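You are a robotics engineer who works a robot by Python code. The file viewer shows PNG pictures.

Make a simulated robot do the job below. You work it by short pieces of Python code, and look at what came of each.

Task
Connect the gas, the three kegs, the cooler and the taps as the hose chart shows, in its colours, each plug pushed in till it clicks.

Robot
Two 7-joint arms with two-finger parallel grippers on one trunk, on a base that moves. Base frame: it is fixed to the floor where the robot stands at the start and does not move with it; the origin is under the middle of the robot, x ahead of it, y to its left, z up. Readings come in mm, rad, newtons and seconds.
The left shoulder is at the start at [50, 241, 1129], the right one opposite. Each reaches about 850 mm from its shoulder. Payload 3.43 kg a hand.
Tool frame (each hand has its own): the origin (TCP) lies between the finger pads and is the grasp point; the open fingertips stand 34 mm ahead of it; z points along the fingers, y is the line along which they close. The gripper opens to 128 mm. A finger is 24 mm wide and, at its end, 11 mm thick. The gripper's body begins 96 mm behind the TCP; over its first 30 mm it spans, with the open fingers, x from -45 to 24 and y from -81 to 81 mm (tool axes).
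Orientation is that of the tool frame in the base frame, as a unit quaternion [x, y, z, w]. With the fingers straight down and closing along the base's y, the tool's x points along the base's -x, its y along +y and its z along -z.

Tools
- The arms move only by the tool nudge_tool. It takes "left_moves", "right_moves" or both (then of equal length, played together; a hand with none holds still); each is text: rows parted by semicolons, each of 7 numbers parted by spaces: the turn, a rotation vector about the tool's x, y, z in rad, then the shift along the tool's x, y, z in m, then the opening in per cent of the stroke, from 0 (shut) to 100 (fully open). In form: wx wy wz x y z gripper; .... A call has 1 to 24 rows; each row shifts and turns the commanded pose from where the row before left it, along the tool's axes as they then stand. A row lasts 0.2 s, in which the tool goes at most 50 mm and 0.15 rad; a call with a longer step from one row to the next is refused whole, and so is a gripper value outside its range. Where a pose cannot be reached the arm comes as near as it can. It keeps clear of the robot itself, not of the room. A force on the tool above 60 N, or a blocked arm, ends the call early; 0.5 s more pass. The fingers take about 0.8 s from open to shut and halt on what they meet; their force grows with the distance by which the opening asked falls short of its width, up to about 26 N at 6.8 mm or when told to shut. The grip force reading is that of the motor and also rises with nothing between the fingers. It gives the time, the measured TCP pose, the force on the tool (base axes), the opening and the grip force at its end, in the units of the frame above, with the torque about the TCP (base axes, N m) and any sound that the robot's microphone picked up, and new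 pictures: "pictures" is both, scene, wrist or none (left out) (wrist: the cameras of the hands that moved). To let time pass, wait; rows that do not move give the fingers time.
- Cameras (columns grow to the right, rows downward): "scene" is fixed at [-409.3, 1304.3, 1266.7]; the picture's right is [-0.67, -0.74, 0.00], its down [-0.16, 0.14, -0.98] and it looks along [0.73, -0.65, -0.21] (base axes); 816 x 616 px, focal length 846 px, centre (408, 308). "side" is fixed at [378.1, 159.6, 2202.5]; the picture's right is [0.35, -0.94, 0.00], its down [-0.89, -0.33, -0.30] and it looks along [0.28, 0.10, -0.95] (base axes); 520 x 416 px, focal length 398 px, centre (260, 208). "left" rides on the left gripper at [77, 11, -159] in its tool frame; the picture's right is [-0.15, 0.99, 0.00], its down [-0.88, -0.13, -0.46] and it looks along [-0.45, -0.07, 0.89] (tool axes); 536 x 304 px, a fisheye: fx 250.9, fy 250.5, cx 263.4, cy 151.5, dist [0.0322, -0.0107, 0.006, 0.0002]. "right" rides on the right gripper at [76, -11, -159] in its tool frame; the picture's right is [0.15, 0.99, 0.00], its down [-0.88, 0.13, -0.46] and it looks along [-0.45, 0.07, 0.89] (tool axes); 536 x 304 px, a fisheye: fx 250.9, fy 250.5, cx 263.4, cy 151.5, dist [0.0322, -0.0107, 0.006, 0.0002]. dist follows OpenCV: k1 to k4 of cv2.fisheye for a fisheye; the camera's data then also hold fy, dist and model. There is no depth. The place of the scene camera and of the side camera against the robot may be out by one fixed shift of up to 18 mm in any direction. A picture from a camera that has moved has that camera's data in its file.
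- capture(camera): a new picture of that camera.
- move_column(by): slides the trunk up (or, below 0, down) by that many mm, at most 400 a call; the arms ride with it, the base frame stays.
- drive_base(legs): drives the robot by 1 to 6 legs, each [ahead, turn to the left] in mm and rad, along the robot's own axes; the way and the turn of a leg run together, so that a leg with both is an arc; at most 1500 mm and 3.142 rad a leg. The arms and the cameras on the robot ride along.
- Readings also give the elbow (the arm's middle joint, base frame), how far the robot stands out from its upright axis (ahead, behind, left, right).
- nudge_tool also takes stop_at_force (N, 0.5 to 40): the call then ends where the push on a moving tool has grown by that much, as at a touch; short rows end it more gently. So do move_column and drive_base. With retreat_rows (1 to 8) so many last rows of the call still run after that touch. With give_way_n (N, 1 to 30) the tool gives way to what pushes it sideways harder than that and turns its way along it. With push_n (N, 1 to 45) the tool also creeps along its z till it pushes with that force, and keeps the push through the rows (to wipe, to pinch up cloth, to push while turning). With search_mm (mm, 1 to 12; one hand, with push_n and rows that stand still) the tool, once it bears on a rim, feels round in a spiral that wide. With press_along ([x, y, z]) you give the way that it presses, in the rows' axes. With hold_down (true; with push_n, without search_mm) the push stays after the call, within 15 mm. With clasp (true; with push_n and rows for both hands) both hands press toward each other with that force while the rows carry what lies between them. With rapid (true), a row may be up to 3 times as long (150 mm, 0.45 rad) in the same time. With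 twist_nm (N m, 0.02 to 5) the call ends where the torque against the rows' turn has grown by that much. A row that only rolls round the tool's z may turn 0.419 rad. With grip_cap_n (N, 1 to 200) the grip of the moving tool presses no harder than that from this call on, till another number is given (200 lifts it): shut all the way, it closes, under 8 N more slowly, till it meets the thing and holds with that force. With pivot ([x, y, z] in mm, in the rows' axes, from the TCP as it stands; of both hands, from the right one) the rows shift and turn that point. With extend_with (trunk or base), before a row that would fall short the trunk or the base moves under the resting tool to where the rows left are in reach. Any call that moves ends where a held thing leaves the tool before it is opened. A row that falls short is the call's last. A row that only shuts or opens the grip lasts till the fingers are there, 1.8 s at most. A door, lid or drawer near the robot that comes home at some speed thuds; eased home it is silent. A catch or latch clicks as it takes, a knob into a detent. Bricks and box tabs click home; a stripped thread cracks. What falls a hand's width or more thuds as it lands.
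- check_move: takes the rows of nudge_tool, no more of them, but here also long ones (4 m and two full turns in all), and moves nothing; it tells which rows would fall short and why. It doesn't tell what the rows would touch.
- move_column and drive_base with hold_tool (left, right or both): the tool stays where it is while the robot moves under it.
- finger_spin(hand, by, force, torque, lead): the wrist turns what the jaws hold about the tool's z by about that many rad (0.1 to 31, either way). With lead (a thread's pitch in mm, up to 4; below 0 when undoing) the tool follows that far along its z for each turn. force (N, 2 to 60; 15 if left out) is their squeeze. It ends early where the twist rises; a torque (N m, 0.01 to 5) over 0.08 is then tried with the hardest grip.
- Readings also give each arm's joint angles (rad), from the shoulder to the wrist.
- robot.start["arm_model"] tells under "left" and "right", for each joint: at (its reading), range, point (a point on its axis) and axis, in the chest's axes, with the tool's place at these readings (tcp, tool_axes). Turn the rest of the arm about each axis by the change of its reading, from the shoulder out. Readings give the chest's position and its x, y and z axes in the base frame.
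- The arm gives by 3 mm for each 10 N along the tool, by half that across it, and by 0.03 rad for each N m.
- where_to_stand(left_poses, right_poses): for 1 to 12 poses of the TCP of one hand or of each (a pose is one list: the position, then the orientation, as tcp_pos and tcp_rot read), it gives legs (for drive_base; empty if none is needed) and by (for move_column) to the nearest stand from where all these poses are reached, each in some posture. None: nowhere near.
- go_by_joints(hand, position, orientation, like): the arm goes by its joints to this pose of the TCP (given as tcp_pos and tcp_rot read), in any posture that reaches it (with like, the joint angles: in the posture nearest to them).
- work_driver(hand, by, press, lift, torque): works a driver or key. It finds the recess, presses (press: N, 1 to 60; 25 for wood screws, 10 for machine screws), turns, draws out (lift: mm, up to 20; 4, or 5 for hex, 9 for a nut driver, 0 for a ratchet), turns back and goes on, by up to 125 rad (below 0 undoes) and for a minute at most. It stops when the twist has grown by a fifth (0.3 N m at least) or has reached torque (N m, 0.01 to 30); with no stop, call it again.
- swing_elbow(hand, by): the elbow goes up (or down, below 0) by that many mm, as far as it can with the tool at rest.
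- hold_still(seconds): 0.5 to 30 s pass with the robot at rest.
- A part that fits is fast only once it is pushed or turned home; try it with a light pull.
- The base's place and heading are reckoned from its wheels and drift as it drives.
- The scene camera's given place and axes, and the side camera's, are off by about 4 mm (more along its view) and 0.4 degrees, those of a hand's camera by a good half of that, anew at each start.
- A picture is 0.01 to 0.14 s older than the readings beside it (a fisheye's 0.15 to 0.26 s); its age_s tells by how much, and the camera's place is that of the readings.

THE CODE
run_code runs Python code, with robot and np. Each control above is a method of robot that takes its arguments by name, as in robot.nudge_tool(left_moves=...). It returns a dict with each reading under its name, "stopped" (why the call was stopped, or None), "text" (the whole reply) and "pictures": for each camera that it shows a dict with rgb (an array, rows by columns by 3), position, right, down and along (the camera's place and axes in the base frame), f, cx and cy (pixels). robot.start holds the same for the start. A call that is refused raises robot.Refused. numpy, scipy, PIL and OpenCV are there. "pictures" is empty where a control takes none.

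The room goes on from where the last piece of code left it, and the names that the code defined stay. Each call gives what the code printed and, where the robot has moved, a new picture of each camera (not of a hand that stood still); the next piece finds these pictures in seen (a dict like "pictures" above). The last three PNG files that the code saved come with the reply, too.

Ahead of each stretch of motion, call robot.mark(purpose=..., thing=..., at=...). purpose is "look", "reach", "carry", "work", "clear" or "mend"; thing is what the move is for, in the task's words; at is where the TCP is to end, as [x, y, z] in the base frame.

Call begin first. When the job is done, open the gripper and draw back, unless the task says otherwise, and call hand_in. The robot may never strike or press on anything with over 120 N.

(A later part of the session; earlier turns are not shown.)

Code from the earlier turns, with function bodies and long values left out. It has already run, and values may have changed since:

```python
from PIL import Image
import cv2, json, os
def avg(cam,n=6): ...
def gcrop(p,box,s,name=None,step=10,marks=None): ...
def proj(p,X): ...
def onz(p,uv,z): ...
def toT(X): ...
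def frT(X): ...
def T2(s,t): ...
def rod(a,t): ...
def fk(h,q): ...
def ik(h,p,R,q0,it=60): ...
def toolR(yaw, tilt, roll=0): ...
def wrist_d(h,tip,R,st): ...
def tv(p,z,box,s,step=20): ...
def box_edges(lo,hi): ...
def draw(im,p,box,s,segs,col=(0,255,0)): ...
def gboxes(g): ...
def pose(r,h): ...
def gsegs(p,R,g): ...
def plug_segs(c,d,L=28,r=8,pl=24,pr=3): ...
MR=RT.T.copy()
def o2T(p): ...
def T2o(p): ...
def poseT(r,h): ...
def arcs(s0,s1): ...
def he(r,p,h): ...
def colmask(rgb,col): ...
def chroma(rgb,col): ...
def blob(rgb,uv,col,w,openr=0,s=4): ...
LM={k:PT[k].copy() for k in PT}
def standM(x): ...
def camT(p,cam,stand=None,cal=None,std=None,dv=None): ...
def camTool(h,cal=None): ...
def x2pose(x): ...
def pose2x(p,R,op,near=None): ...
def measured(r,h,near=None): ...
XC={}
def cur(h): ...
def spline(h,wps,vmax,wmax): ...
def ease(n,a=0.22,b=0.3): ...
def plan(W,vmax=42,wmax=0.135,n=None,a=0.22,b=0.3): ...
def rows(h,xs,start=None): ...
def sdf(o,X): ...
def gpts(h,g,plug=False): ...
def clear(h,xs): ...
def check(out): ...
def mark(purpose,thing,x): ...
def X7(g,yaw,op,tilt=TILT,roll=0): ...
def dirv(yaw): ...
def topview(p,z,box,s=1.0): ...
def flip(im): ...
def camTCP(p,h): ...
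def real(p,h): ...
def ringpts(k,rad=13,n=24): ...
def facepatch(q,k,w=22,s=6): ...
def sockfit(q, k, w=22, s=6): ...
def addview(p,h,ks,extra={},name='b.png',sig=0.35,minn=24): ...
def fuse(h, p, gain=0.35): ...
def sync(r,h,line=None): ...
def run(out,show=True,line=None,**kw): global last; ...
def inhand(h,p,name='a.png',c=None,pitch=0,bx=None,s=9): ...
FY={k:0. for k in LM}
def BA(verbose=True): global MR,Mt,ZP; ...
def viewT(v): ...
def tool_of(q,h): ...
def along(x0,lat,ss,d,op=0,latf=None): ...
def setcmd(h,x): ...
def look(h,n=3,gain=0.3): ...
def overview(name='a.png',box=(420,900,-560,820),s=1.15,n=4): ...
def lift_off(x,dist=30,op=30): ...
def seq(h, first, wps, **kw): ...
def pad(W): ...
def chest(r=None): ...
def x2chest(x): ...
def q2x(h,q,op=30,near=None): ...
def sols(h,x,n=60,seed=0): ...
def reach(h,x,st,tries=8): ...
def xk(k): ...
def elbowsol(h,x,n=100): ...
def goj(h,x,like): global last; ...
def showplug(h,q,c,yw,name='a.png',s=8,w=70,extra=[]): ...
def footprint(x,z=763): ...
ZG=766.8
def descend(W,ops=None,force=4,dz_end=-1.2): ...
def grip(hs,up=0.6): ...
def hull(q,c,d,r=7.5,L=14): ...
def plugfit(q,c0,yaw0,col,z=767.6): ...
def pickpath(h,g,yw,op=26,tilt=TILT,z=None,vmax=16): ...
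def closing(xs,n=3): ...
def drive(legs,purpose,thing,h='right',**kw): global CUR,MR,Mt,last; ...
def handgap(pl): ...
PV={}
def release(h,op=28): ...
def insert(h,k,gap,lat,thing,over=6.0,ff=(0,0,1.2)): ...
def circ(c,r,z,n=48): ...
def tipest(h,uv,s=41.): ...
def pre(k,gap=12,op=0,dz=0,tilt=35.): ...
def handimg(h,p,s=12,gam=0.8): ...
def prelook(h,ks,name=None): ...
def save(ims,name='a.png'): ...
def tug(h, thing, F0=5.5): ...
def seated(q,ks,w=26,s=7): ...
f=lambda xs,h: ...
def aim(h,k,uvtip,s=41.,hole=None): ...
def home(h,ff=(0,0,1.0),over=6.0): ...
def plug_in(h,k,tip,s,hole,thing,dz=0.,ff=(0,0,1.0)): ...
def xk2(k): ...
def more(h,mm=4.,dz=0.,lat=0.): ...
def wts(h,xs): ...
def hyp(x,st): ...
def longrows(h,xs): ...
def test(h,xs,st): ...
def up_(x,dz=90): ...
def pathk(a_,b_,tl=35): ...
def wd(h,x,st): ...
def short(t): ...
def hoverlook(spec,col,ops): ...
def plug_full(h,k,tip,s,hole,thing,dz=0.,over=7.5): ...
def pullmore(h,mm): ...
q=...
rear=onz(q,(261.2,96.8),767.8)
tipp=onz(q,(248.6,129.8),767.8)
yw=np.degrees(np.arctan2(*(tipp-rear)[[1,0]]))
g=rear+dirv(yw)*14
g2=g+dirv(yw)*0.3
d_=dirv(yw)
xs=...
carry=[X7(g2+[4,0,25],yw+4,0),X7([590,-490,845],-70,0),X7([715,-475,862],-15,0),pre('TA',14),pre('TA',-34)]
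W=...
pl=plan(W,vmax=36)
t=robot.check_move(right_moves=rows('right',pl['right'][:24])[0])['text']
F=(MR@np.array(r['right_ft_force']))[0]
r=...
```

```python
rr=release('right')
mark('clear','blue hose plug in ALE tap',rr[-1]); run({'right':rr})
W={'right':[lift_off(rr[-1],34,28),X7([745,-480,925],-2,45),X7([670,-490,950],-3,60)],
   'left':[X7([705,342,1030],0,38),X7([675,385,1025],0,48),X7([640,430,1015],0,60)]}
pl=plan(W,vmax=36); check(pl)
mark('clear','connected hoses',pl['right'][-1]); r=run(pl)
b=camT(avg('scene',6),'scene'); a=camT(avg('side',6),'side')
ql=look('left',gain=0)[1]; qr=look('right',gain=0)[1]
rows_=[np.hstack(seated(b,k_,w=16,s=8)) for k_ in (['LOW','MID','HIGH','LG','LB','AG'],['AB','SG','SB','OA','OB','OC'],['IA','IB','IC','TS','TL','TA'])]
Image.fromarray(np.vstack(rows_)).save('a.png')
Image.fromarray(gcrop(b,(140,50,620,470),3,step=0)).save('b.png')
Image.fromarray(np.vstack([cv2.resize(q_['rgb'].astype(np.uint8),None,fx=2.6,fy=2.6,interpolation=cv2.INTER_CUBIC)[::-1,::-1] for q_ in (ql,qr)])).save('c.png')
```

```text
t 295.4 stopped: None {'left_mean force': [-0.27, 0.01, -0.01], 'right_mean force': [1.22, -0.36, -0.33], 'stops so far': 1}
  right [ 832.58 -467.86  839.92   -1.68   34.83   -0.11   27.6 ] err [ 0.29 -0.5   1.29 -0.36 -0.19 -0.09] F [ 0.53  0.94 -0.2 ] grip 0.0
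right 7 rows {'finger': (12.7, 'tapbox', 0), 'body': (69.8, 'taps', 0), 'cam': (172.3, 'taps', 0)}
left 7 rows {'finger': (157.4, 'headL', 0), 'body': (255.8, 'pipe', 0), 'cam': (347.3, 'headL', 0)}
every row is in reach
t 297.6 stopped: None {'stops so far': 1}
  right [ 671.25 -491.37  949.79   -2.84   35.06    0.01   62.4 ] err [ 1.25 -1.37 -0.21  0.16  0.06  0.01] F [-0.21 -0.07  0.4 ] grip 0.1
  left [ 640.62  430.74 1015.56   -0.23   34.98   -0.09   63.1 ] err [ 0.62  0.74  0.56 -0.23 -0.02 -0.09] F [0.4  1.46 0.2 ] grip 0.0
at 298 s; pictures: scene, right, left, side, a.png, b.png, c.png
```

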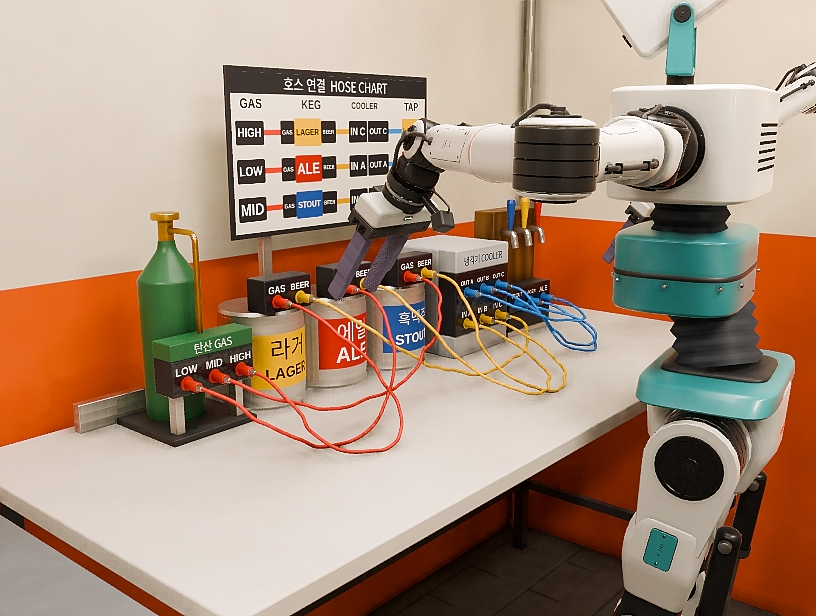

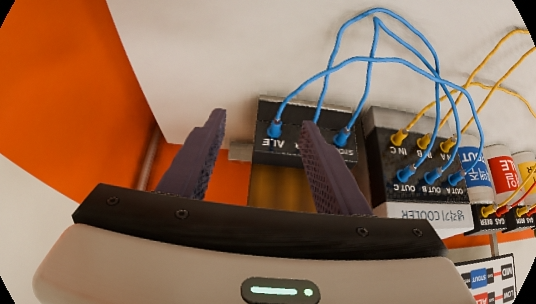

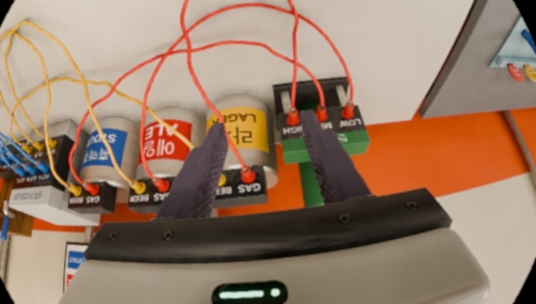

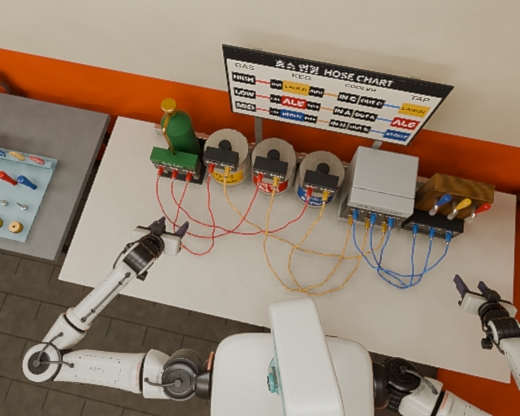

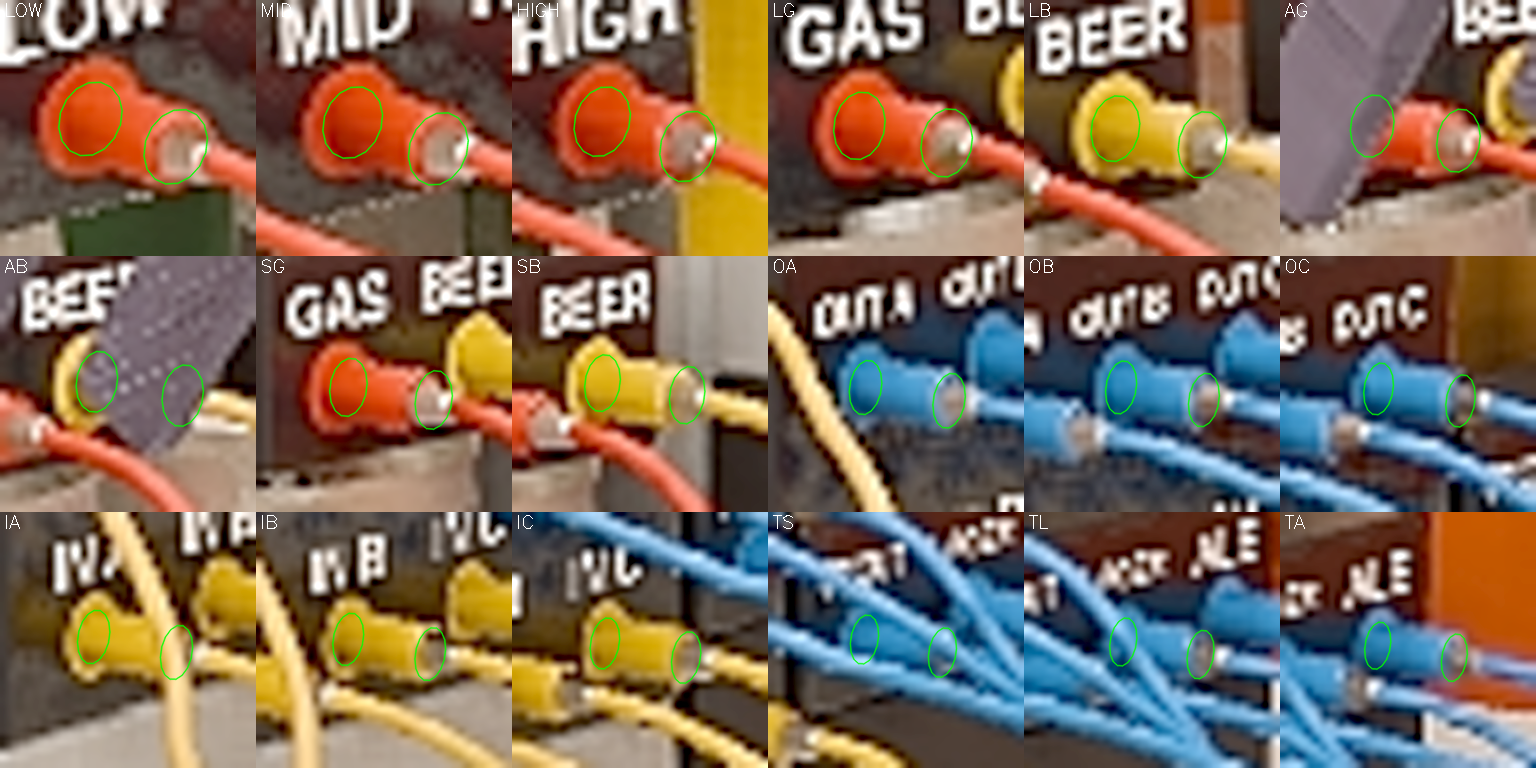

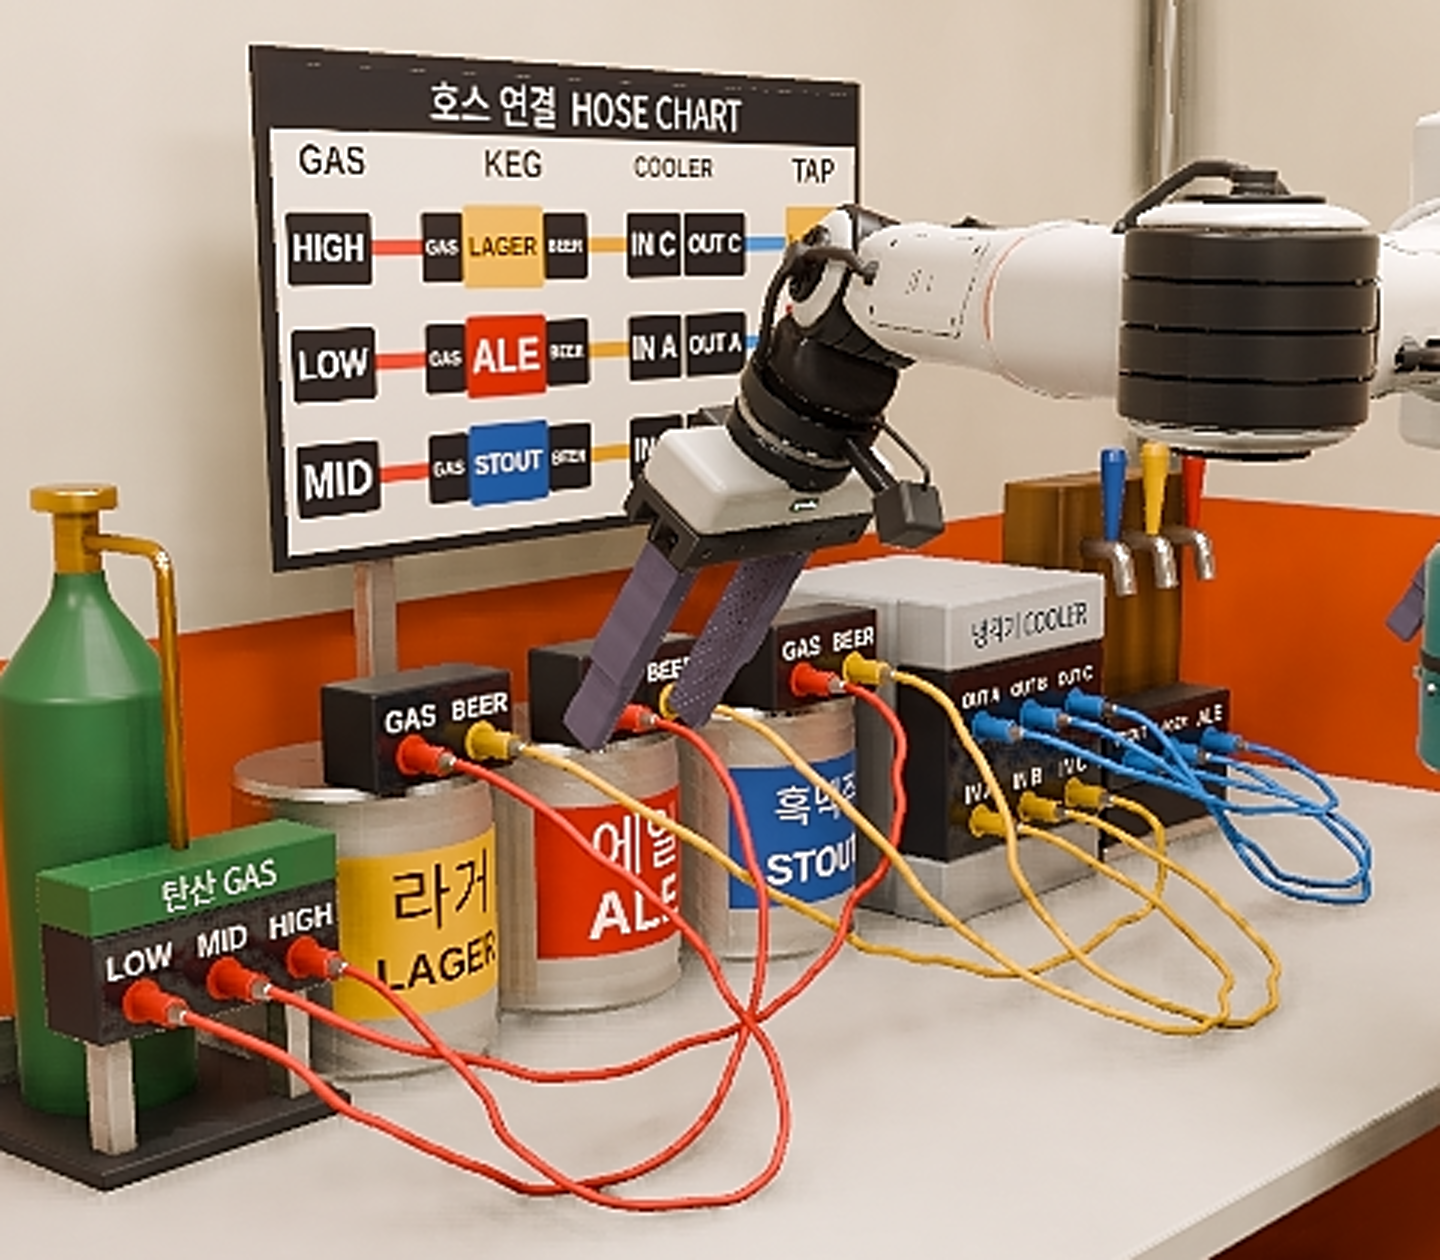

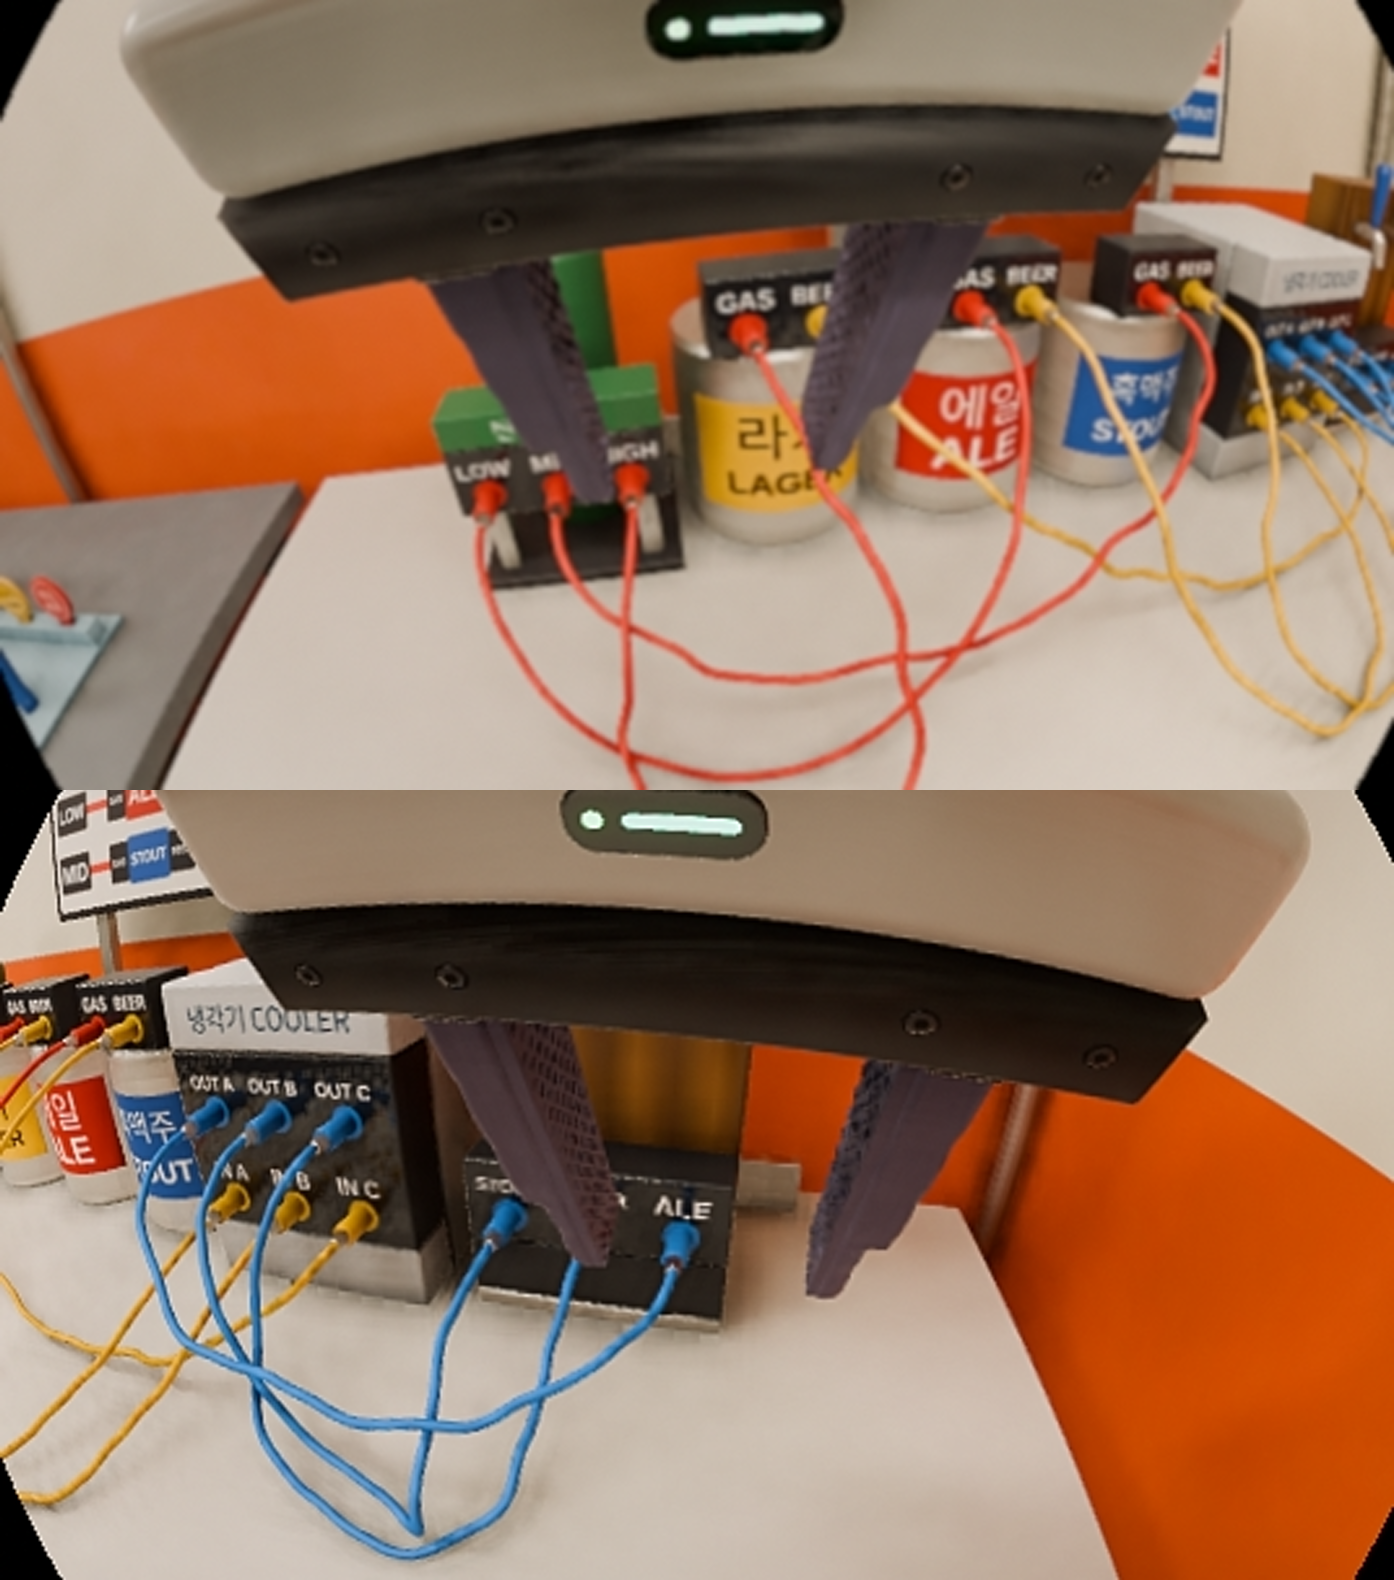

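Request:
hand_in()

```text
Handed in.
```

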